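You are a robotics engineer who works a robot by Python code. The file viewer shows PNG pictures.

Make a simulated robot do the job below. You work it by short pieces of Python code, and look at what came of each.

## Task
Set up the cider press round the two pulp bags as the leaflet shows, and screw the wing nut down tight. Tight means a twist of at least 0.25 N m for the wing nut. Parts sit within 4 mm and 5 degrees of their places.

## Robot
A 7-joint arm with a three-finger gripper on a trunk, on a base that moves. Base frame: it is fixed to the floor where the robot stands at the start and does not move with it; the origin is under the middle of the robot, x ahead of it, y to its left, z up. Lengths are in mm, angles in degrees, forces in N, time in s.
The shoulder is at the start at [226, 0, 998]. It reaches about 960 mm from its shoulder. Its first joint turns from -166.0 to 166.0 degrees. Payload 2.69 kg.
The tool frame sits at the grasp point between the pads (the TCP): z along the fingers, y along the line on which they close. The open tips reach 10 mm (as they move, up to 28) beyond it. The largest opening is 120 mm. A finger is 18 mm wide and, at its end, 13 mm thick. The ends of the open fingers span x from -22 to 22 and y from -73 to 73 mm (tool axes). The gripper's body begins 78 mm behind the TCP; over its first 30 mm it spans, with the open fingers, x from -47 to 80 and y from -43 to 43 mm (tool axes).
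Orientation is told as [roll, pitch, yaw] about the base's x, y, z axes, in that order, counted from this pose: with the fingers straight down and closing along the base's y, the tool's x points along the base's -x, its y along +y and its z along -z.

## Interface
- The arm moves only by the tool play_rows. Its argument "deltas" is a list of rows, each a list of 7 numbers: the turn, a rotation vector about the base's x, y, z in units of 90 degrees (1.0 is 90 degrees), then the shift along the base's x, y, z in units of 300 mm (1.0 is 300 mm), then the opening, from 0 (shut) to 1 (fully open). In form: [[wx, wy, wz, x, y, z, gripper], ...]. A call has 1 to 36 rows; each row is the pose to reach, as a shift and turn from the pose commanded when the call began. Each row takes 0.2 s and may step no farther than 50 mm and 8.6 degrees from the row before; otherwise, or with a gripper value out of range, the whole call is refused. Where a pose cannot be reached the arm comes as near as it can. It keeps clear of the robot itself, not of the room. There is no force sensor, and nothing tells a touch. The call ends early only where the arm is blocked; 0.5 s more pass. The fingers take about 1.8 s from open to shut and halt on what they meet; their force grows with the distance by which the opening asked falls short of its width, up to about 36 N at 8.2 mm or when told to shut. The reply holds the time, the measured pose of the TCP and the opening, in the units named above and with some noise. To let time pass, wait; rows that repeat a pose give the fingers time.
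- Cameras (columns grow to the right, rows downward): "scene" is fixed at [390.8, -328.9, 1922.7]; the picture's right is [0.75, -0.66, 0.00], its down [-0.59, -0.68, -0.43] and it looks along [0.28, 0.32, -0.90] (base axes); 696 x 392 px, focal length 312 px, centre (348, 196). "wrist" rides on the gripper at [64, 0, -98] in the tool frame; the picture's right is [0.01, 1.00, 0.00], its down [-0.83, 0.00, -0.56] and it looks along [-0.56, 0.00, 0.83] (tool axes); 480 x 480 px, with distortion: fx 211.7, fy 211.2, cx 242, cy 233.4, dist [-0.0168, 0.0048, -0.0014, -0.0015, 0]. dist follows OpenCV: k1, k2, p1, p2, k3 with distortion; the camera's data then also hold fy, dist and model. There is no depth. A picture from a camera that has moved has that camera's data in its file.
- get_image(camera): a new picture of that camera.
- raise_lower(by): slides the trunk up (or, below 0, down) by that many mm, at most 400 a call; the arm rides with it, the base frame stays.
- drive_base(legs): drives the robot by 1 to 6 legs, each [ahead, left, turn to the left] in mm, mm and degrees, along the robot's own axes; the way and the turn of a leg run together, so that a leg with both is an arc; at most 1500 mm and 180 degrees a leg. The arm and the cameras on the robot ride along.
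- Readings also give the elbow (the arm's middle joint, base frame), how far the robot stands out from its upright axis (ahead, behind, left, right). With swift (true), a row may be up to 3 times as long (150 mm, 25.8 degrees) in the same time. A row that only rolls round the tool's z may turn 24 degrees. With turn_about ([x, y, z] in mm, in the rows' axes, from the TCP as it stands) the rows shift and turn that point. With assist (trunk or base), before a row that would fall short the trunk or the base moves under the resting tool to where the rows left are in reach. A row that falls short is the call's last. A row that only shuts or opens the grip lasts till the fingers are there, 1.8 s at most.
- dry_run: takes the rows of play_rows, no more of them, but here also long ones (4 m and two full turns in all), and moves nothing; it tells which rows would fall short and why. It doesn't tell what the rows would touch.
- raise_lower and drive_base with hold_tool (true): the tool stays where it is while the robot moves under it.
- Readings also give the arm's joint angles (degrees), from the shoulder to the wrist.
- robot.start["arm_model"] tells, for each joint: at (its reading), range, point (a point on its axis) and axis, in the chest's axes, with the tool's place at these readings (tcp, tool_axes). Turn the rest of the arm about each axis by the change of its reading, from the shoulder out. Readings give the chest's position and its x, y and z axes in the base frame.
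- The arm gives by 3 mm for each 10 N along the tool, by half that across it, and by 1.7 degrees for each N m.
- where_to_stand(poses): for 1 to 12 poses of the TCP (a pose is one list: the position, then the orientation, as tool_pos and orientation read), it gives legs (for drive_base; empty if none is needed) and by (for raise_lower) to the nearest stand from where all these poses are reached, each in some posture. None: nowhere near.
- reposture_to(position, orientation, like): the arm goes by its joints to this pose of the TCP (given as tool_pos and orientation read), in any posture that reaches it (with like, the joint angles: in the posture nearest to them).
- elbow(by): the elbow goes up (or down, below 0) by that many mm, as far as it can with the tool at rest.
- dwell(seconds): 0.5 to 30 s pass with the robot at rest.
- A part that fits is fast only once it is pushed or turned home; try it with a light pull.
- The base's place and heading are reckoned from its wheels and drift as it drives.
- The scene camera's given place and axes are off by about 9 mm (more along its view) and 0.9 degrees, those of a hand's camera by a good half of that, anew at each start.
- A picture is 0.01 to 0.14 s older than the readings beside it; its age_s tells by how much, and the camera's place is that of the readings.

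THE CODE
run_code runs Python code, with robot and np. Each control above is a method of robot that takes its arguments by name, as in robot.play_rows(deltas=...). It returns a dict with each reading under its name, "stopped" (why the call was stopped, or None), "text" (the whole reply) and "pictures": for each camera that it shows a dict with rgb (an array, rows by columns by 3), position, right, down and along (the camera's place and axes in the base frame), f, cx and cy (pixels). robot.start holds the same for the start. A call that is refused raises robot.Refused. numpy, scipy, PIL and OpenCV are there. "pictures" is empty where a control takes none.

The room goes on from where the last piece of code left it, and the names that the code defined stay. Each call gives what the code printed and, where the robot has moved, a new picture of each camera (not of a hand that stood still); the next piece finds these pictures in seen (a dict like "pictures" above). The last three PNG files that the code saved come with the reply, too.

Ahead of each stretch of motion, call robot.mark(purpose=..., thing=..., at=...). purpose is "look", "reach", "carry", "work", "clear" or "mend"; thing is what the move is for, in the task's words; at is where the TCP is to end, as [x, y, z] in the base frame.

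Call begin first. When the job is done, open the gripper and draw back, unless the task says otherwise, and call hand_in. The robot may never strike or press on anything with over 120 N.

Request:
begin()

```text
The code runs in /workdir/runs/start0.
clock: 0.0
tool_pos: [450.0, -212.0, 1149.6]
orientation: [-0.2, 0.1, 0.0]
width: 120.1
joint angles: [-24.7, 121.6, 46.8, 105.0, 43.3, 115.2, 75.9]
elbow: [505.2, 101.4, 1206.1]
trunk travel left (down, up): [-575.0, 38.0]
robot x, y, heading: [1.2, -2.9, 0.2]
stands out: [577.0, 306.0, 306.0, 306.0]
chest position: [126.0, -0.2, 997.9]
chest axes: [[1.0, 0.0, 0.0], [0.0, 1.0, 0.0], [0.0, 0.0, 1.0]]
at 0 s; pictures: scene, wrist
```

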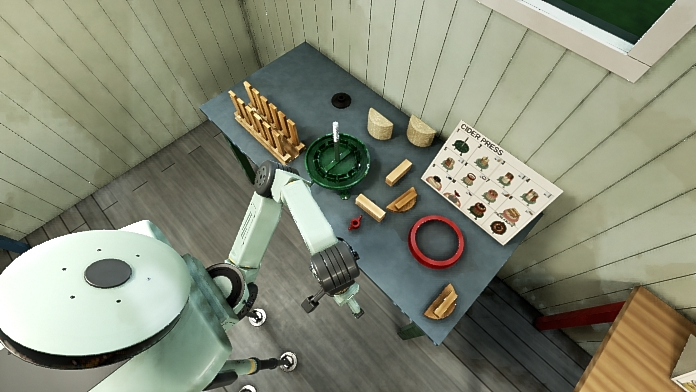

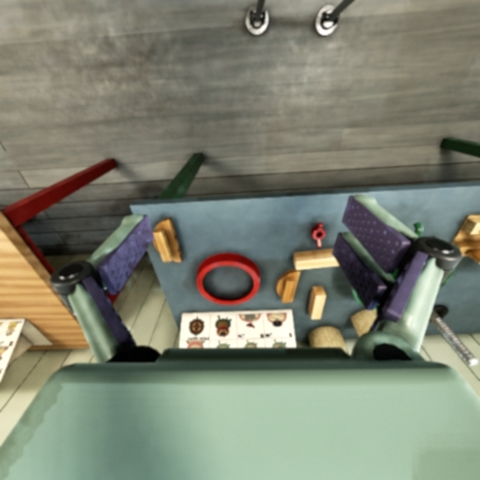

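```python
import cv2, os
from PIL import Image
print(robot.start.keys())
for k,v in robot.start.items():
    if k!='pictures': print(k, v)
P=robot.start['pictures']
for c in P:
    print(c,{k:v for k,v in P[c].items() if k!='rgb'})
def up(img,box,s,name):
    x0,y0,x1,y1=box
    im=cv2.resize(np.ascontiguousarray(img[y0:y1,x0:x1]),None,fx=s,fy=s,interpolation=cv2.INTER_CUBIC)
    Image.fromarray(im).save(name)
up(P['scene']['rgb'],(410,105,580,255),7,'a.png')
up(P['scene']['rgb'],(190,40,480,350),4,'b.png')
print(os.getcwd())
```

```text
dict_keys(['stopped', 'text', 'clock', 'tool_pos', 'orientation', 'width', 'joint angles', 'elbow', 'trunk travel left (down, up)', 'robot x, y, heading', 'stands out', 'chest position', 'chest axes', 'pictures', 'arm_model'])
stopped None
text clock: 0.0
tool_pos: [450.0, -212.0, 1149.6]
orientation: [-0.2, 0.1, 0.0]
width: 120.1
joint angles: [-24.7, 121.6, 46.8, 105.0, 43.3, 115.2, 75.9]
elbow: [505.2, 101.4, 1206.1]
trunk travel left (down, up): [-575.0, 38.0]
robot x, y, heading: [1.2, -2.9, 0.2]
stands out: [577.0, 306.0, 306.0, 306.0]
chest position: [126.0, -0.2, 997.9]
chest axes: [[1.0, 0.0, 0.0], [0.0, 1.0, 0.0], [0.0, 0.0, 1.0]]
clock 0.0
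tool_pos [450.0, -212.0, 1149.6]
orientation [-0.2, 0.1, 0.0]
width 120.1
joint angles [-24.7, 121.6, 46.8, 105.0, 43.3, 115.2, 75.9]
elbow [505.2, 101.4, 1206.1]
trunk travel left (down, up) [-575.0, 38.0]
robot x, y, heading [1.2, -2.9, 0.2]
stands out [577.0, 306.0, 306.0, 306.0]
chest position [126.0, -0.2, 997.9]
chest axes [[1.0, 0.0, 0.0], [0.0, 1.0, 0.0], [0.0, 0.0, 1.0]]
arm_model {'at': [-24.73, 121.63, 46.84, 104.97, 43.33, 115.16, 75.87], 'range': [[-164.0, 164.0], [-66.0, 124.0], [-147.0, 147.0], [2.0, 147.0], [-164.0, 164.0], [-115.0, 115.0], [-172.0, 172.0]], 'point': [[100.0, 0.0, 100.0], [100.0, 0.0, 0.0], [183.5, 38.5, 56.6], [377.7, 99.6, 209.3], [378.6, 3.3, 281.7], [324.8, -211.4, 386.3], [324.7, -211.6, 316.3]], 'axis': [[0.0, 0.0, -1.0], [0.4184, -0.9083, 0.0], [0.7734, 0.3562, 0.5244], [0.6336, -0.4612, -0.6212], [-0.2197, -0.8771, 0.4271], [0.9699, -0.2434, -0.0009], [-0.0014, -0.0019, -1.0]], 'slides': [False, False, False, False, False, False, False], 'tcp': [324.4, -211.9, 150.9], 'tool_axes': [[-1.0, -0.0008, 0.0014], [-0.0008, 1.0, -0.0019], [-0.0014, -0.0019, -1.0]]}
scene {'position': array([ 390.8, -328.9, 1922.7]), 'right': array([ 0.7524, -0.6587,  0.    ]), 'down': array([-0.5945, -0.679 , -0.4306]), 'along': array([ 0.2837,  0.324 , -0.9025]), 'f': 312.5, 'cx': 348.0, 'cy': 196.0, 'age_s': 0.091}
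wrist {'position': array([ 386.1, -211.4, 1248.7]), 'right': array([-0.0061,  1.    , -0.0026]), 'down': array([0.8327, 0.0065, 0.5536]), 'along': array([ 0.5536,  0.0012, -0.8327]), 'f': 211.7, 'cx': 242.0, 'cy': 233.4, 'fy': 211.2, 'dist': array([-0.0168,  0.0048, -0.0014, -0.0015,  0.    ]), 'model': 'radial', 'age_s': 0.038}
/workdir/runs/start0
at 0 s; pictures: a.png, b.png
```

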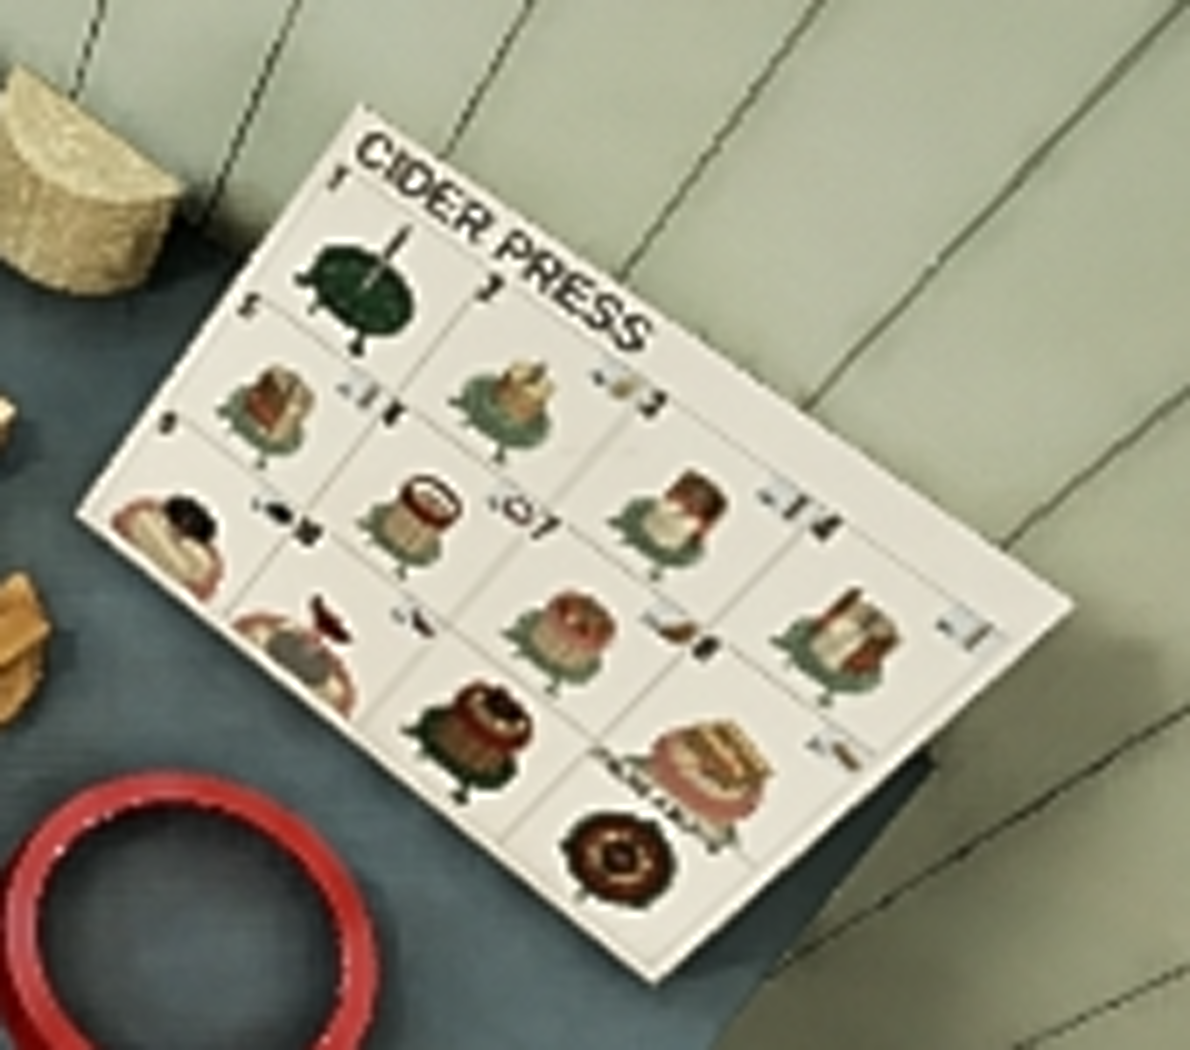

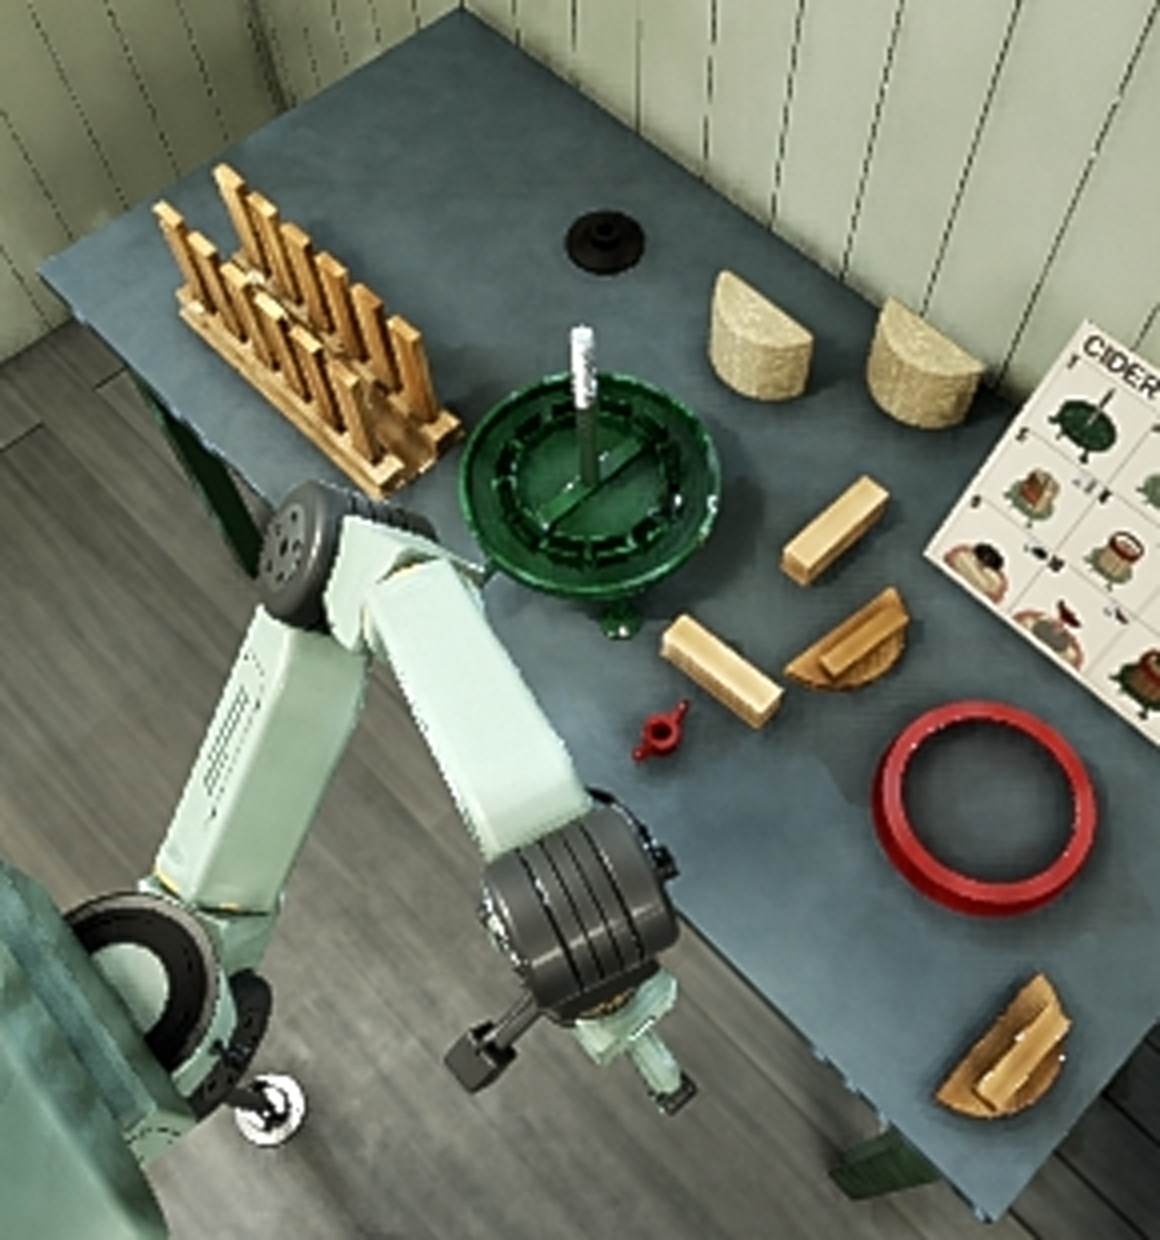

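```python
from scipy.spatial.transform import Rotation as Rot
def ray(c,u,v):
    if 'dist' in c:
        K=np.array([[c['f'],0,c['cx']],[0,c['fy'],c['cy']],[0,0,1]])
        p=cv2.undistortPoints(np.array([[[u,v]]],float),K,np.array(c['dist']))[0,0]
    else: p=[(u-c['cx'])/c['f'],(v-c['cy'])/c['f']]
    d=c['along']+p[0]*c['right']+p[1]*c['down']
    return np.array(c['position'],float),d/np.linalg.norm(d)
def atz(c,u,v,z):
    o,d=ray(c,u,v); return o+d*(z-o[2])/d[2]
def proj(c,X):
    X=np.atleast_2d(np.array(X,float))-c['position']
    R=np.array([c['right'],c['down'],c['along']]); Y=X@R.T
    x=Y[:,0]/Y[:,2]; y=Y[:,1]/Y[:,2]
    if 'dist' in c:
        k1,k2,p1,p2,k3=c['dist']; r2=x*x+y*y; f=1+k1*r2+k2*r2**2+k3*r2**3
        x,y=x*f+2*p1*x*y+p2*(r2+2*x*x), y*f+p1*(r2+2*y*y)+2*p2*x*y
    return np.c_[c['f']*x+c['cx'],c.get('fy',c['f'])*y+c['cy']]
def tri(*obs):
    A=np.zeros((3,3));b=np.zeros(3);rs=[]
    for c,u,v in obs:
        o,d=ray(c,u,v);M=np.eye(3)-np.outer(d,d);A+=M;b+=M@o;rs.append((o,M))
    X=np.linalg.solve(A,b)
    return X.round(1),[round(float(np.linalg.norm(M@(X-o))),1) for o,M in rs]
S0=P['scene'];W0=P['wrist']
up(W0['rgb'],(120,180,480,380),4,'a.png')
print('corner',tri((S0,436.5,345.5),(W0,130,205.5)))
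print('nut',tri((S0,355.3,222.7),(W0,319,234)))
print('ring',tri((S0,437,239.5),(W0,228.5,281)))
print('rod',tri((S0,335.5,122),(W0,473,362)))
```

```text
corner (array([ 630.5, -522.4,  730.7]), [13.8, 13.8])
nut (array([687.3, -21.7, 800. ]), [8.1, 8.1])
ring (array([ 896.7, -265.9,  757.7]), [12.6, 12.6])
rod (array([ 815.7,  231.6, 1052.3]), [6.1, 6.1])
at 0 s; pictures: a.png
```

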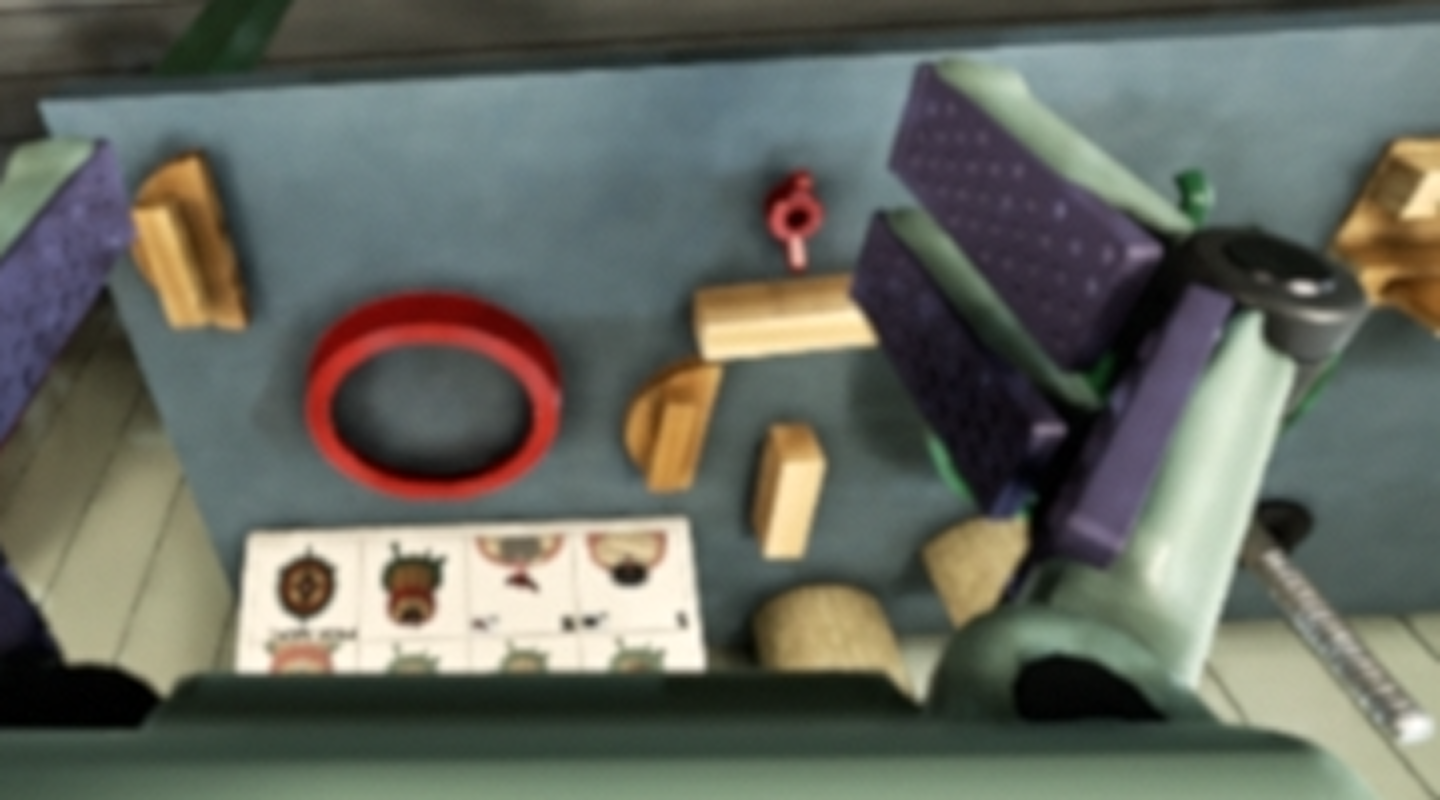

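```python
for z in (750,780):
  print('z',z)
  for n,(u,v) in dict(cFR=(436.5,345.5),cFL=(199.5,106.5),cBL=(305,42),cBR=(543,213),lfBL=(421,178.5),lfBR=(503.5,245.5),nut=(355.3,224),ring=(436,243),washer=(341.3,101),bag1=(380,132),bag2=(420,139),blk1=(398,175),blk2=(370,210),half1=(402,202),half2=(440,303),rack=(270,137)).items():
    print(n,atz(S0,u,v,z).round(0), end='; ')
  print()
print('lfBL',tri((S0,421,178.5),(W0,292,309.5)))
print('lfBR',tri((S0,503.5,245.5),(W0,182,313.3)))
print('washer',tri((S0,341.3,101),(W0,440,311)))
# leaflet rectification
src=np.float32([[461.3,119.5],[563.7,191],[503.5,245.7],[421,178.5]])
dst=np.float32([[0,0],[1400,0],[1400,1050],[0,1050]])
imgs=[robot.get_image(camera='scene')['pictures']['scene']['rgb'].astype(float) for i in range(8)]
avg=np.mean(imgs,0).astype(np.uint8)
H=cv2.getPerspectiveTransform(src,dst)
Image.fromarray(cv2.warpPerspective(avg,H,(1400,1050),flags=cv2.INTER_LANCZOS4)).save('a.png')
up(avg,(220,70,390,210),8,'b.png')
```

```text
z 750
cFR [ 615. -527.  750.]; cFL [536. 923. 750.]; cBL [1195.  944.  750.]; cBR [1304. -486.  750.]; lfBL [1049.  -51.  750.]; lfBR [1072. -463.  750.]; nut [700. -20. 750.]; ring [ 883. -285.  750.]; washer [1072.  499.  750.]; bag1 [1086.  241.  750.]; bag2 [1196.   93.  750.]; blk1 [987.  26. 750.]; blk2 [785. -14. 750.]; half1 [909. -75. 750.]; half2 [ 728. -443.  750.]; rack [688. 552. 750.]; 
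z 780
cFR [ 610. -522.  780.]; cFL [532. 891. 780.]; cBL [1174.  911.  780.]; cBR [1280. -482.  780.]; lfBL [1032.  -58.  780.]; lfBR [1055. -460.  780.]; nut [692. -28. 780.]; ring [ 871. -286.  780.]; washer [1055.  478.  780.]; bag1 [1068.  226.  780.]; bag2 [1175.   82.  780.]; blk1 [972.  17. 780.]; blk2 [775. -22. 780.]; half1 [896. -82. 780.]; half2 [ 719. -440.  780.]; rack [680. 529. 780.]; 
lfBL (array([1038.8,  -40.9,  765. ]), [13.5, 13.5])
lfBR (array([1079.5, -450. ,  748.7]), [14.9, 14.9])
washer (array([1044.6,  493.6,  776.3]), [18.1, 18.1])
at 0 s; pictures: a.png, b.png
```

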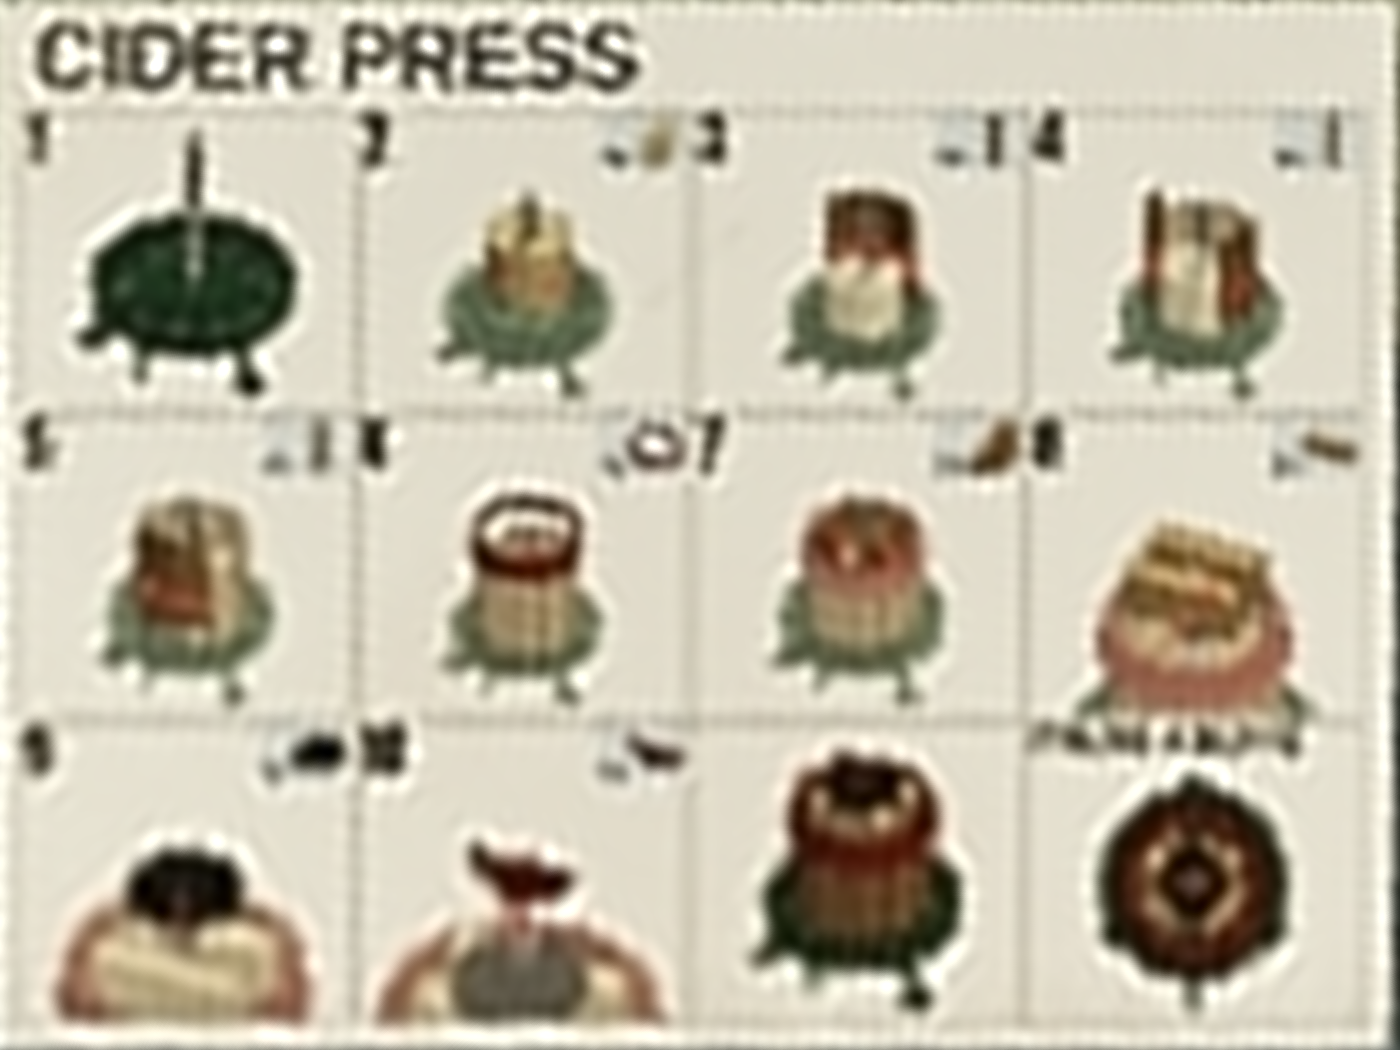

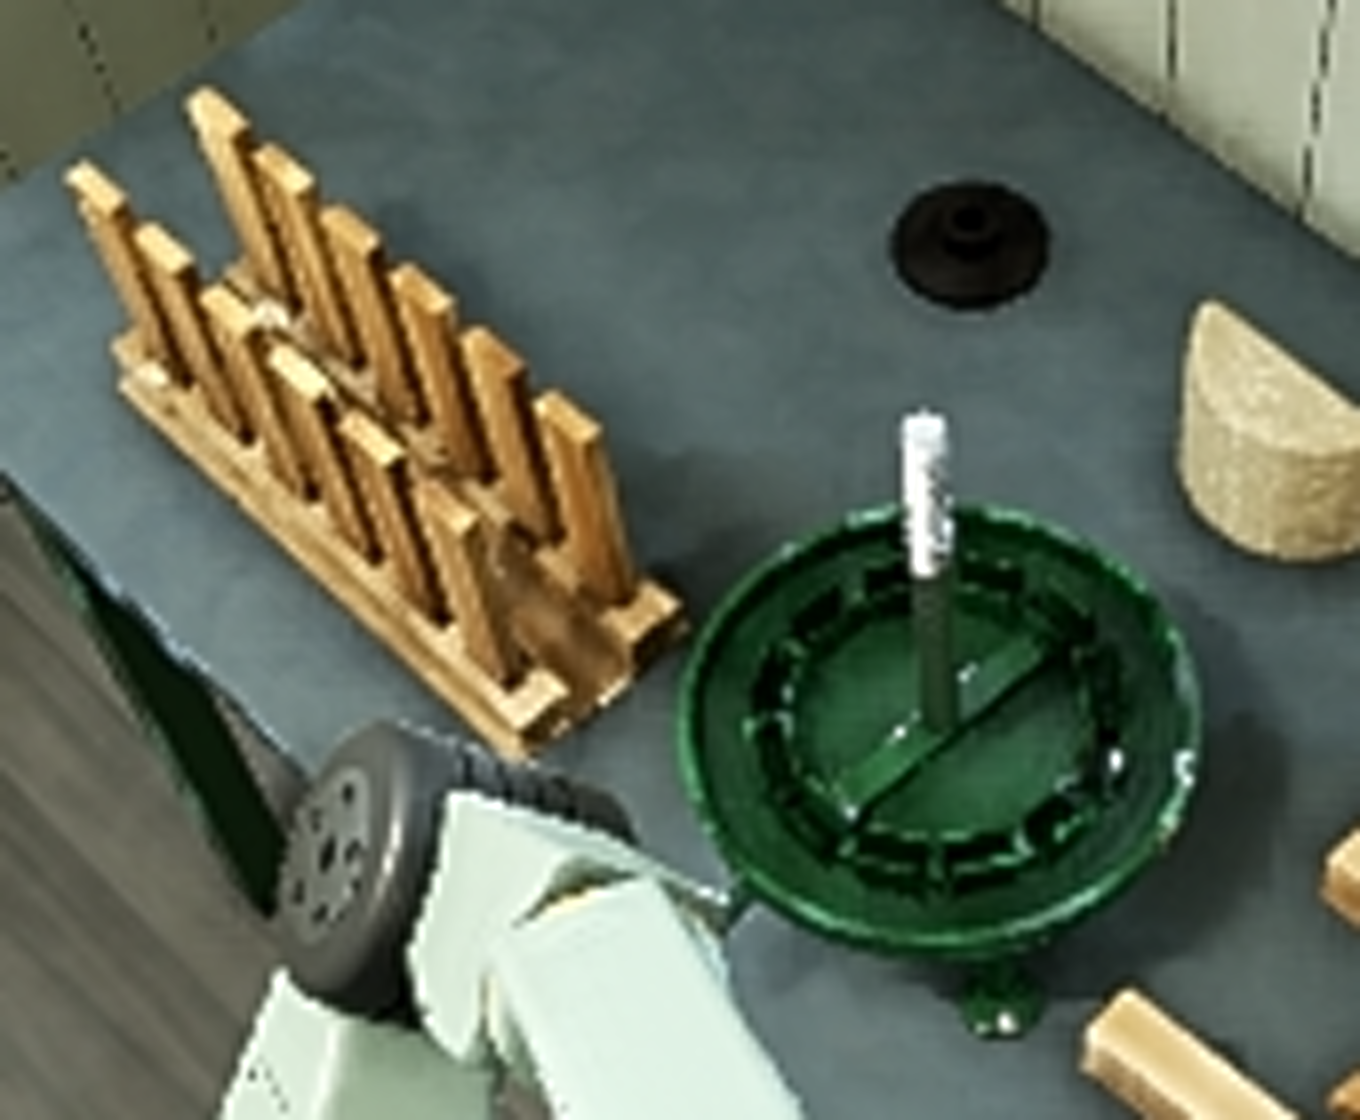

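```python
from scipy.optimize import least_squares
AM=robot.start['arm_model']
R0=np.diag([-1.,1,-1])
def ori2R(o): return Rot.from_euler('xyz',o,degrees=True).as_matrix()@R0
def R2ori(R): return Rot.from_matrix(R@R0).as_euler('xyz',degrees=True)
_at=np.array(AM['at']);_pt=np.array(AM['point']);_ax=np.array(AM['axis']);_ax/=np.linalg.norm(_ax,axis=1)[:,None];_rg=np.array(AM['range'])
def fk(q,chest):
    R=np.eye(3);t=np.array(chest,float);pts=[]
    for i in range(7):
        pts.append(R@_pt[i]+t)
        Ri=Rot.from_rotvec(_ax[i]*np.radians(q[i]-_at[i])).as_matrix()
        t=t+R@(_pt[i]-Ri@_pt[i]);R=R@Ri
    return R@np.array(AM['tcp'])+t,R@np.array(AM['tool_axes']).T,np.array(pts)
def ik(p,R,chest,q0,wz=0.02):
    def f(q):
        a,B,pts=fk(q,chest)
        return np.r_[a-p,np.degrees(Rot.from_matrix(B@R.T).as_rotvec())*5,(q-q0)*0.002,wz*0.1*(chest[2]+210-pts[3,2])]
    r=least_squares(f,np.clip(q0,_rg[:,0]+.1,_rg[:,1]-.1),bounds=(_rg[:,0],_rg[:,1]))
    return r.x,np.linalg.norm(r.fun[:6])
print(fk(_at,[126,0,998]))
# leaflet pose
def f(x):
    o=x[:3];Rm=Rot.from_rotvec(x[3:6]).as_matrix();w,h=x[6:8]
    X=np.array([o+Rm@v for v in ([0,0,h],[0,-w,h],[0,-w,0],[0,0,0])])
    return np.r_[(proj(S0,X)-src).ravel(),o[2]-765]
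r=least_squares(f,[1040,-50,765,0,.5,0,410,300]);print(r.x.round(2),r.fun.round(1))
ch=np.array([126+270,170,998.])
for n,p,yaw in [('bag2',[1185,88,840],0),('bag1',[1077,233,840],0),('washer',[1063,488,790],0),('half2',[724,-441,790],0),('ring',[877,-190,790],0),('nut',[695,-25,785],0),('rackfar',[630,740,930],90),('racknear',[720,450,930],90),('near slot',[750,250,1000],90),('over',[830,250,1120],0)]:
    q,e=ik(np.array(p),ori2R([0,0,yaw]),ch,_at);print(n,q.round(0),round(e,1),fk(q,ch)[2][3].round(0))
print(robot.where_to_stand(poses=[[1185,88,840,0,0,0],[1063,488,790,0,0,0],[724,-441,790,0,0,0],[630,740,930,0,0,90],[750,250,1000,0,0,90],[830,250,1120,0,0,0]])['text'])
```

```text
(array([ 450.4, -211.9, 1148.9]), array([[-1.0e+00, -8.0e-04, -1.4e-03],
       [-8.0e-04,  1.0e+00, -1.9e-03],
       [ 1.4e-03, -1.9e-03, -1.0e+00]]), array([[ 226. ,    0. , 1098. ],
       [ 226. ,    0. ,  998. ],
       [ 309.5,   38.5, 1054.6],
       [ 503.7,   99.6, 1207.3],
       [ 504.6,    3.3, 1279.7],
       [ 450.8, -211.4, 1384.3],
       [ 450.7, -211.6, 1314.3]]))
[ 1.0405e+03 -5.4400e+01  7.6500e+02 -3.0000e-02  5.4000e-01  3.0000e-02
  4.0701e+02  2.9118e+02] [-0.   0.1  0.1 -0.  -0.1  0.   0.  -0.1  0. ]
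bag2 [ -8. 111. 132.  42.  44.  81. 159.] 0.0 [ 841.  195. 1105.]
bag1 [-42. 121. 117.  82.  53.  71. 154.] 0.0 [ 752.  360. 1170.]
washer [-63.  92.  89.  69.  90.  91. 172.] 18.0 [ 692.  474. 1012.]
half2 [ 48. 115. 134.  62.  44.  69.  89.] 0.0 [ 703.  -95. 1130.]
ring [  1. 122. 118.  98.  58.  62.  97.] 0.0 [ 809.  132. 1176.]
nut [-28. 124.  96. 146.  74.  59.  69.] 0.0 [ 778.  280. 1196.]
rackfar [-115.  123.  107.   77.   54.   84.  135.] 0.0 [ 397.  464. 1185.]
racknear [-123.  122.   76.  125.   56.   82.   87.] 0.0 [ 360.  441. 1195.]
near slot [-101.  120.   54.  132.   45.   92.   48.] 0.0 [ 466.  471. 1197.]
over [-77. 119.  52. 105.  49. 114. 134.] 0.0 [ 589.  463. 1189.]
legs: [[375.0, 150.0, 0.0]]
by: 0.0
at 0 s; pictures: scene, wrist
```

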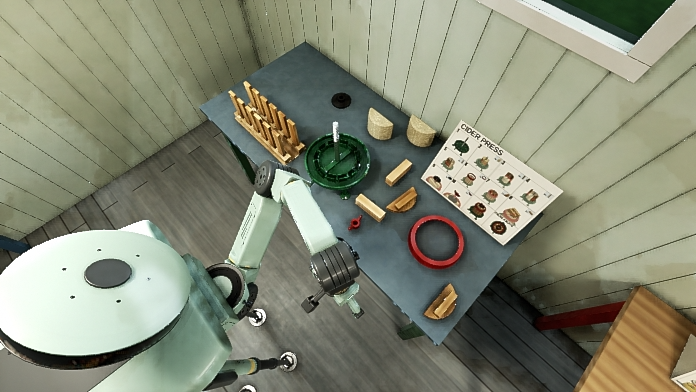

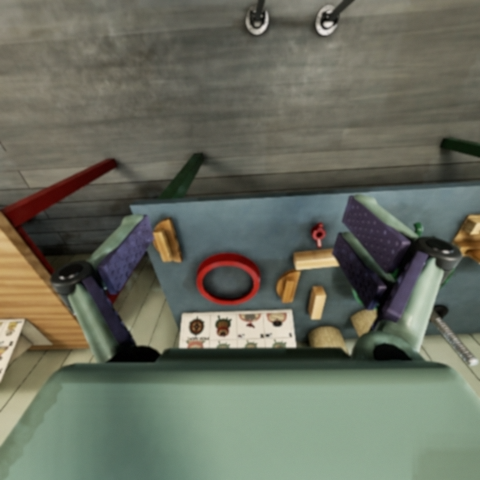

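```python
robot.mark(purpose='reach',thing='the bench with the cider press',at=[735,-47,1150])
r=robot.drive_base(legs=[[285,165,0]]);print(r['text'])
```

```text
clock: 2.3
tool_pos: [738.6, -41.4, 1148.2]
orientation: [-0.1, 0.2, 0.3]
width: 120.1
joint angles: [-24.7, 121.6, 46.8, 105.0, 43.3, 115.1, 75.9]
elbow: [787.8, 269.6, 1207.4]
trunk travel left (down, up): [-575.0, 38.0]
robot x, y, heading: [287.0, 163.7, 0.3]
stands out: [576.0, 306.0, 306.0, 306.0]
chest position: [411.6, 168.0, 998.5]
chest axes: [[1.0, 0.0049, 0.0004], [-0.0049, 1.0, 0.0001], [-0.0004, -0.0001, 1.0]]
at 2 s; pictures: scene, wrist
```

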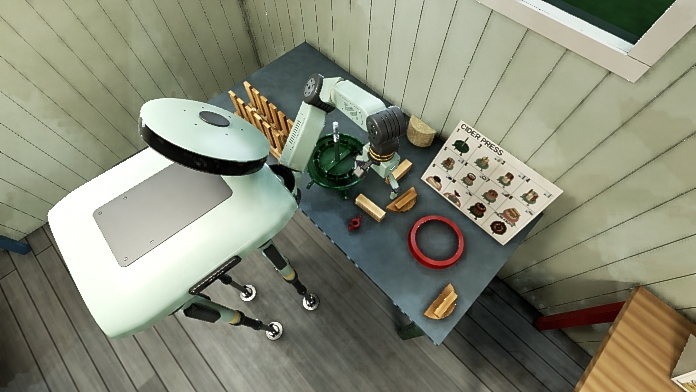

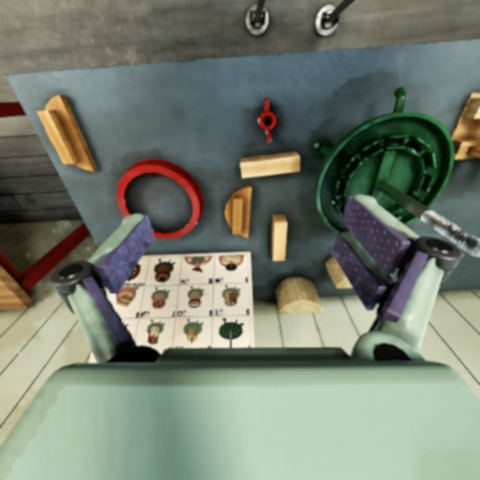

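```python
import pickle
from scipy.interpolate import PchipInterpolator
LOG={}
def snap(name=None,n=6,cam='wrist'):
    rs=[robot.get_image(camera=cam) for i in range(n)]
    ps=[r['pictures'][cam] for r in rs]
    c=dict(ps[-1]); c['rgb']=np.clip(np.mean([p['rgb'].astype(float) for p in ps],0)+.5,0,255).astype(np.uint8)
    for k in('position','right','down','along'): c[k]=np.mean([p[k] for p in ps],0)
    if 'tool_pos' in rs[0]:
        c['tp']=np.mean([r['tool_pos'] for r in rs],0); c['tR']=Rot.from_matrix([ori2R(r['orientation']) for r in rs]).mean().as_matrix()
        c['width']=np.mean([r['width'] for r in rs]); c['q']=np.mean([r['joint angles'] for r in rs],0)
    c['sd']=np.std([p['position'] for p in ps],0)
    if name: LOG[name]=c
    return c
c=snap('w1',10);print(c['sd'],c.get('tp'),c['position']); print(robot.get_image(camera='wrist')['text'])
```

```text
[1.13686838e-13 7.10542736e-15 2.27373675e-13] None [ 672.7  -40.8 1246.8]
taken
at 2 s; pictures: none, as the robot has not moved
```

```python
READ=[]
def rec(r):
    global LAST
    LAST=r
    if 'wrist' in r.get('pictures',{}):
        c=r['pictures']['wrist']; READ.append((np.array(r['tool_pos']),ori2R(r['orientation']),{k:v for k,v in c.items() if k!='rgb'}))
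rec(robot.start);rec(r)
CMD=dict(p=np.array([737.3,-41.5,1148.6]),R=ori2R([-0.1,0.15,0.3]),g=1.0)
def Y(yaw,pitch=0,roll=0): return ori2R([roll,pitch,yaw])
def mkrows(wps,vmax=42,wmax=7.5,nmin=2,hold=0,ease=True):
    # wps: list of (p,R or None,g or None); smooth path through them
    ps=[CMD['p']];Rs=[CMD['R']];gs=[CMD['g']]
    for w in wps:
        w=list(w)+[None]*(3-len(w))
        ps.append(np.array(w[0],float) if w[0] is not None else ps[-1]);Rs.append(w[1] if w[1] is not None else Rs[-1]);gs.append(w[2] if w[2] is not None else gs[-1])
    ps=np.array(ps);rv=[Rot.from_matrix(Rs[i+1]@Rs[i].T).as_rotvec() for i in range(len(wps))]
    seg=np.array([max(np.linalg.norm(ps[i+1]-ps[i])/vmax,np.degrees(np.linalg.norm(rv[i]))/wmax,abs(gs[i+1]-gs[i])/0.12,0.7) for i in range(len(wps))])
    T=np.r_[0,np.cumsum(seg)]
    fp=PchipInterpolator(T,ps) if len(wps)>1 else (lambda t: ps[0]+(ps[1]-ps[0])*t/T[-1])
    def fR(t):
        i=min(np.searchsorted(T,t,side='right')-1,len(wps)-1)
        return Rot.from_rotvec(rv[i]*(t-T[i])/seg[i]).as_matrix()@Rs[i]
    tt=np.linspace(0,T[-1],400);pp=np.array([fp(t) for t in tt]);
    dr=np.array([np.degrees(np.linalg.norm(rv[min(np.searchsorted(T,t,side='right')-1,len(wps)-1)]))/seg[min(np.searchsorted(T,t,side='right')-1,len(wps)-1)] for t in tt[:-1]])*(tt[1]-tt[0])
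    ds=np.maximum(np.maximum(np.linalg.norm(np.diff(pp,axis=0),axis=1)/vmax,dr/wmax),(tt[1]-tt[0])*0.6)
    s=np.r_[0,np.cumsum(ds)];L=s[-1]
    n=max(nmin,int(np.ceil(L+ (1.0 if ease else 0))))
    w=np.ones(n)
    if ease and n>=3: w[0]=.55;w[-1]=.45
    ts=np.interp(np.cumsum(w)/w.sum()*L,s,tt)
    poses=[(np.array(fp(t)),fR(t),float(np.interp(t,T,gs))) for t in ts]
    poses[-1]=(ps[-1],Rs[-1],gs[-1])
    return poses+[poses[-1]]*hold
def torows(poses):
    rows=[];prev=np.zeros(3)
    for p,R,g in poses:
        v=Rot.from_matrix(R@CMD['R'].T).as_rotvec();a=np.linalg.norm(v)
        if a>1e-6:
            alt=v*(1-2*np.pi/a)
            if np.linalg.norm(alt-prev)<np.linalg.norm(v-prev): v=alt
        prev=v
        rows.append([float(x) for x in np.r_[np.degrees(v)/90,(p-CMD['p'])/300,np.clip(g,0,1)]])
    return rows
def brief(r):
    print('t',r['clock'],'pos',r['tool_pos'],'ori',r['orientation'],'w',r['width'],'q',r['joint angles'],'elb',r['elbow'],'chestz',r['chest position'][2],'stop',r['stopped'])
    ex=[l for l in r['text'].split('\n') if l.split(':')[0] not in r]
    if ex: print('  TEXT:',ex)
def play(poses,**kw):
    while poses:
        part,poses=poses[:36],poses[36:]
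        r=robot.play_rows(deltas=torows(part),**kw);rec(r)
        CMD['p'],CMD['R'],CMD['g']=np.array(part[-1][0],float),part[-1][1],part[-1][2]
        brief(r)
        err=np.array(r['tool_pos'])-CMD['p']
        print('  cmd',CMD['p'].round(1),R2ori(CMD['R']).round(1),'err',err.round(1))
        if r['stopped'] or np.linalg.norm(err)>12:
            print('!! stopped or short'); raise RuntimeError('stopped')
    return r
def go(wps,dry=False,**kw):
    poses=mkrows(wps,**kw)
    if dry:
        print(len(poses),'rows');print(robot.dry_run(deltas=torows(poses[:36]))['text']);return
    return play(poses)
def show(c,box=(0,0,480,480),s=2,name='a.png',flip=True,pts=None,lines=None,gain=1.0):
    x0,y0,x1,y1=box
    im=cv2.resize(np.ascontiguousarray(c['rgb'][y0:y1,x0:x1]),None,fx=s,fy=s,interpolation=cv2.INTER_CUBIC)
    if gain!=1: im=(255*(im/255.)**(1/gain)).astype(np.uint8)
    f=lambda uv:(((uv-[x0,y0])+.5)*s-.5)
    if lines:
        for L in lines: cv2.polylines(im,[np.int32(f(proj(c,L))*16)],False,(255,0,255),1,cv2.LINE_AA,4)
    if pts is not None:
        for p in f(proj(c,pts)): cv2.drawMarker(im,(int(round(p[0])),int(round(p[1]))),(0,255,255),cv2.MARKER_CROSS,9,1)
    if not flip:
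        st=10 if s>=5 else 20
        for u in range((x0//st+1)*st,x1,st):
            X=int((u-x0+.5)*s);cv2.line(im,(X,0),(X,6),(255,255,0),1);cv2.putText(im,str(u),(X-12,18),0,.38,(255,255,0),1)
        for v in range((y0//st+1)*st,y1,st):
            X=int((v-y0+.5)*s);cv2.line(im,(0,X),(6,X),(255,255,0),1);cv2.putText(im,str(v),(8,X+4),0,.38,(255,255,0),1)
    else: im=im[::-1,::-1]
    Image.fromarray(im).save(name)
W1=LOG['w1']
print('rod top',tri((W0,473,362),(W1,478,247)))
print('nut',tri((W0,319,234),(W1,267.5,121)))
print('lfBL',tri((W0,292,309.5),(W1,251,251.5)))
print('corner',tri((W0,130,205.5),(W1,8,76)))
go([([1050,-235,1050],Y(0,-25),1)],dry=True)
print(Y(0,-25))
show(W1,(200,80,480,330),5,flip=False)
```

```text
rod top (array([ 822. ,  245.7, 1047.6]), [1.2, 1.2])
nut (array([721.5,  11.6, 744.2]), [1.0, 1.0])
lfBL (array([1087.7,  -11.2,  727.3]), [2.1, 2.1])
corner (array([ 648.7, -522.1,  713.7]), [2.5, 2.5])
11 rows
every row is in reach
[[-0.90630779  0.          0.42261826]
 [ 0.          1.          0.        ]
 [-0.42261826  0.         -0.90630779]]
at 2 s; pictures: scene, wrist, a.png
```

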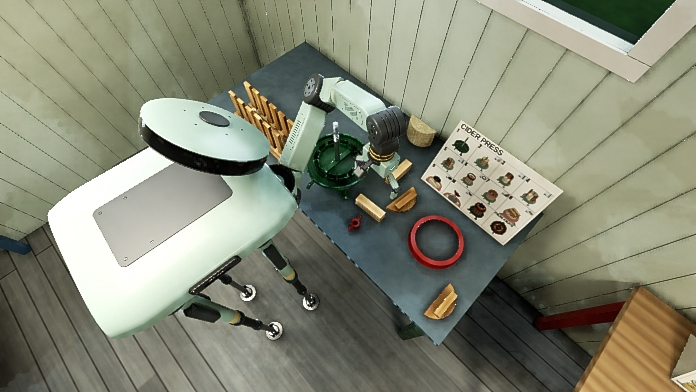

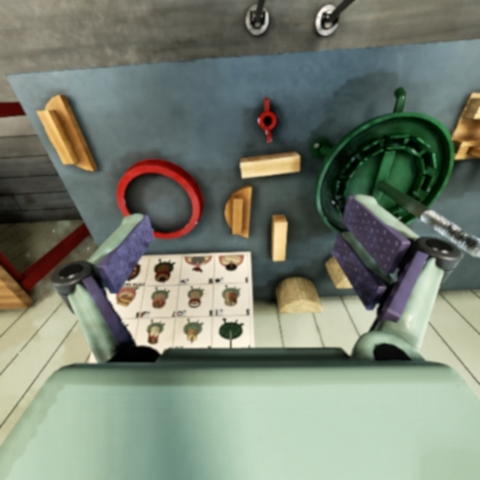

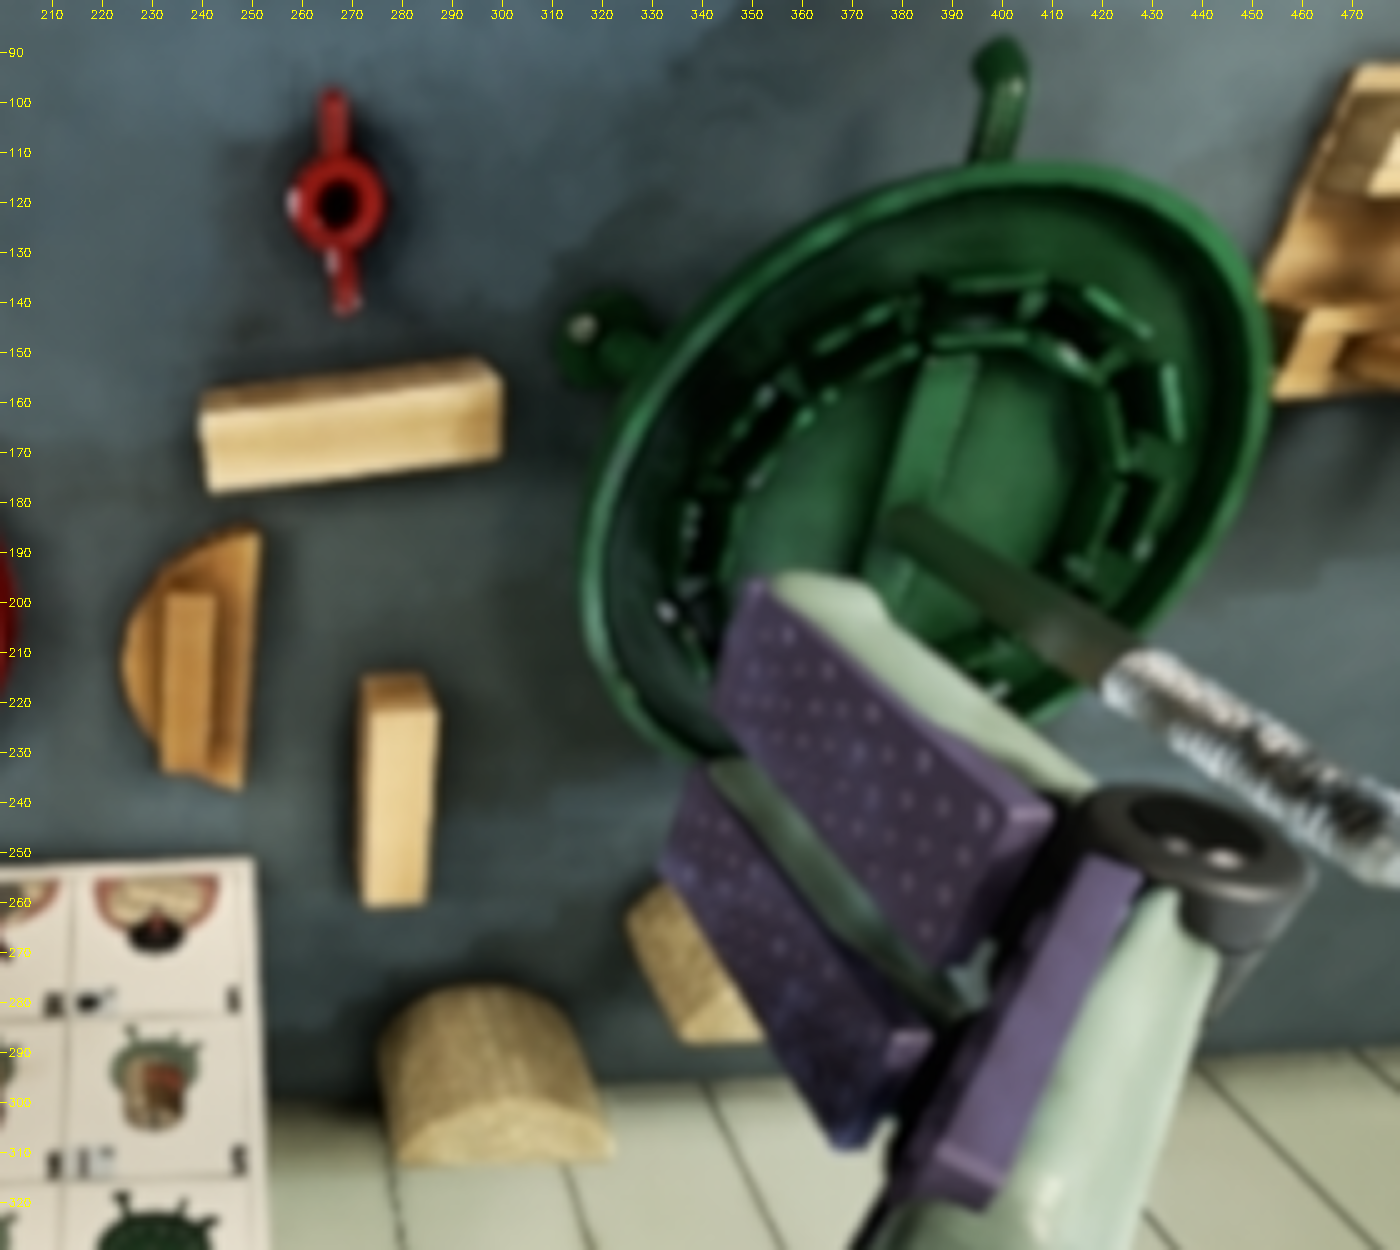

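```python
robot.mark(purpose='look',thing='the leaflet',at=[1095,-230,925])
r=go([([1095,-230,925],Y(0,-32),1)])
A=snap('lfA',10)
show(A,s=3)
```

```text
t 5.3 pos [1094.3, -228.6, 923.8] ori [0.2, -32.0, 0.0] w 120.1 q [4.0, 106.9, 93.1, 73.1, 104.1, 84.9, 102.4] elb [855.6, 111.3, 1103.0] chestz 998.0 stop None
  cmd [1095. -230.  925.] [  0. -32.   0.] err [-0.7  1.4 -1.2]
at 5 s; pictures: scene, wrist, a.png
```

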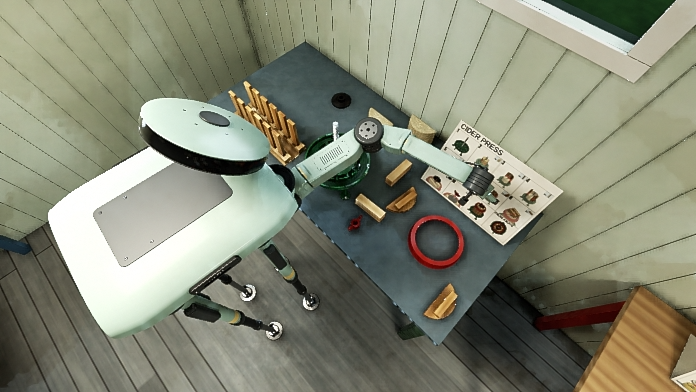

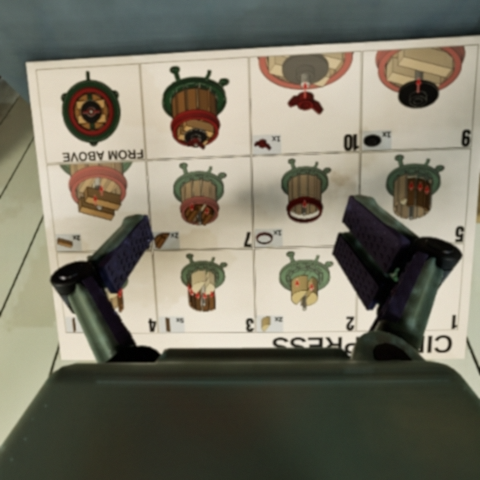

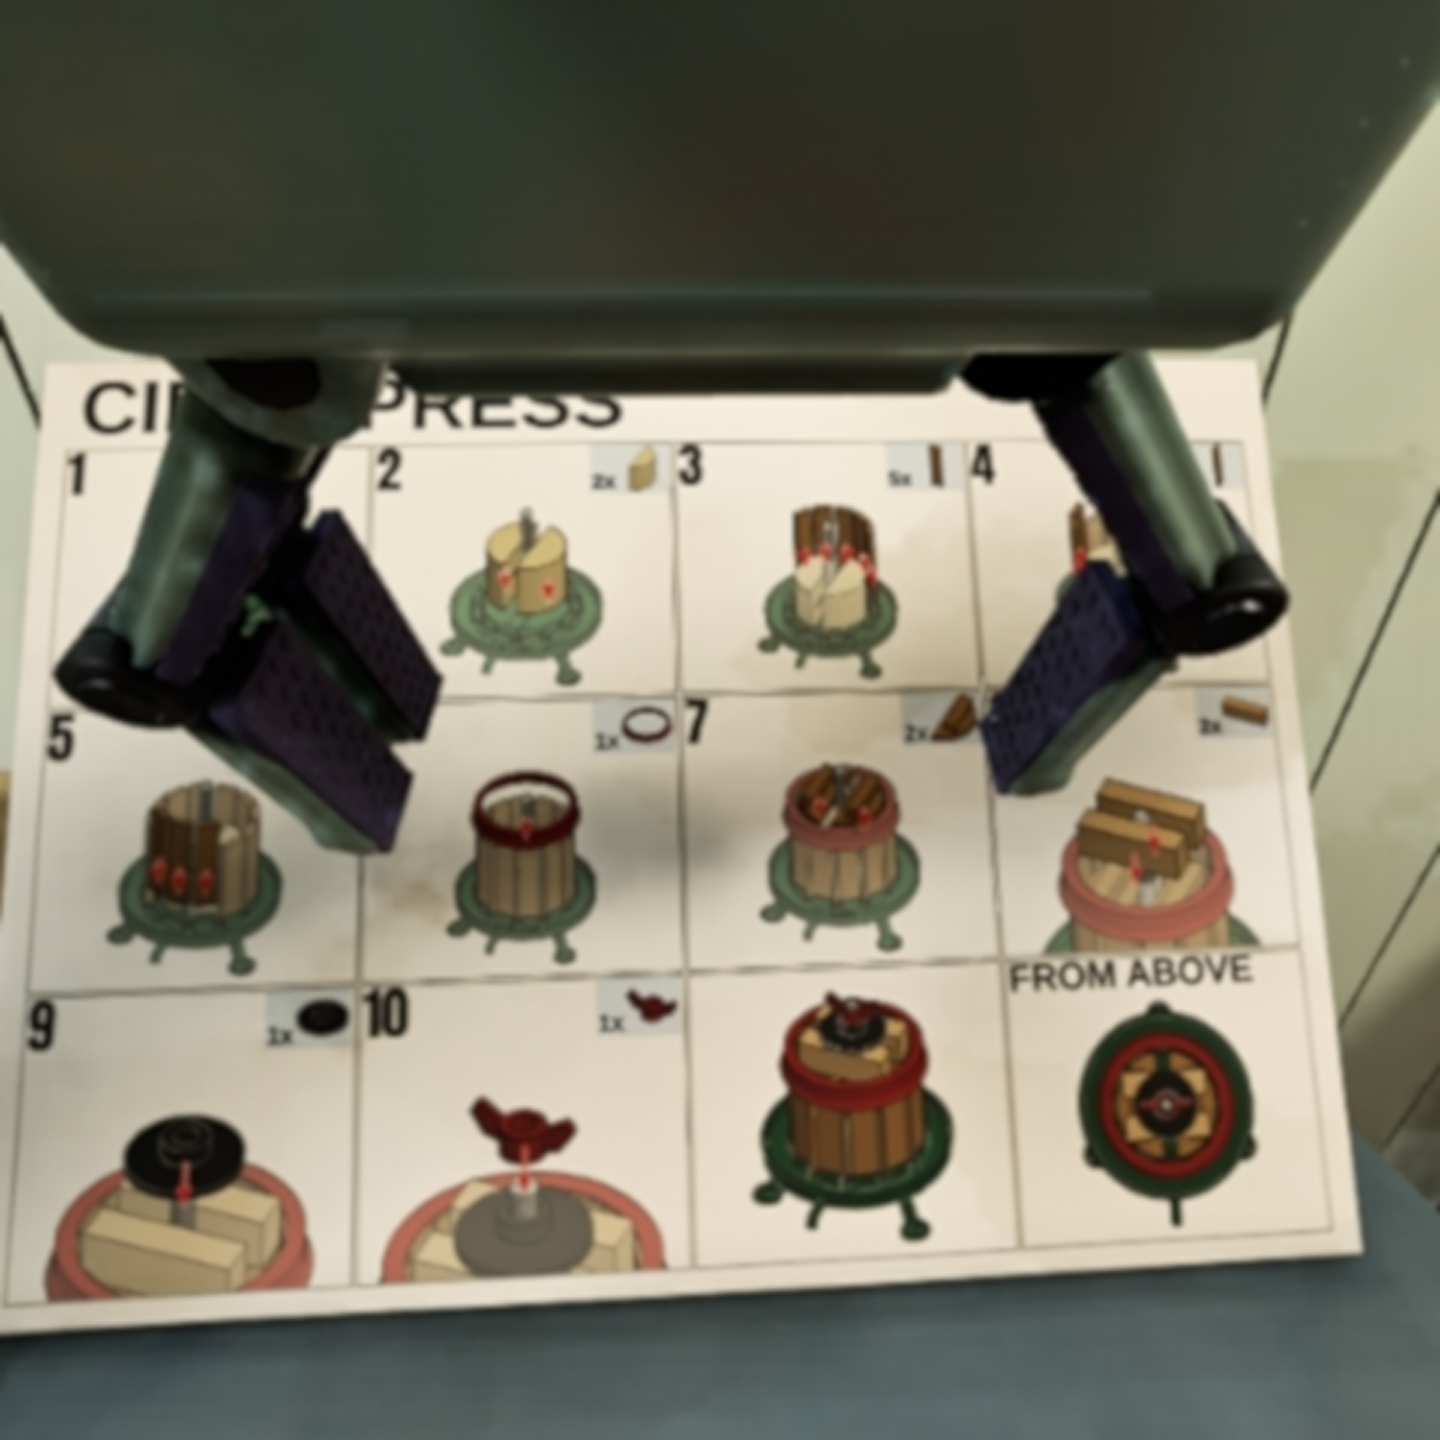

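```python
def sharp(c,sig=1.3,k=0.02):
    im=c['rgb'].astype(float);d=dict(c);o=[]
    fy=np.fft.fftfreq(im.shape[0])[:,None];fx=np.fft.fftfreq(im.shape[1])[None]
    G=np.exp(-2*np.pi**2*sig**2*(fx**2+fy**2))
    for i in range(3): o.append(np.real(np.fft.ifft2(np.fft.fft2(im[...,i])*G*(1+k)/(G*G+k))))
    d['rgb']=np.clip(np.dstack(o),0,255).astype(np.uint8);return d
A=snap('lfA',24)
As=sharp(A,1.0,0.01)
show(As,(155,245,345,340),8,'a.png',gain=1.4)
show(As,(50,60,240,240),7,'b.png',gain=1.5)
show(As,(250,40,480,240),6,'c.png',gain=1.4)
```

```text
at 5 s; pictures: a.png, b.png, c.png
```

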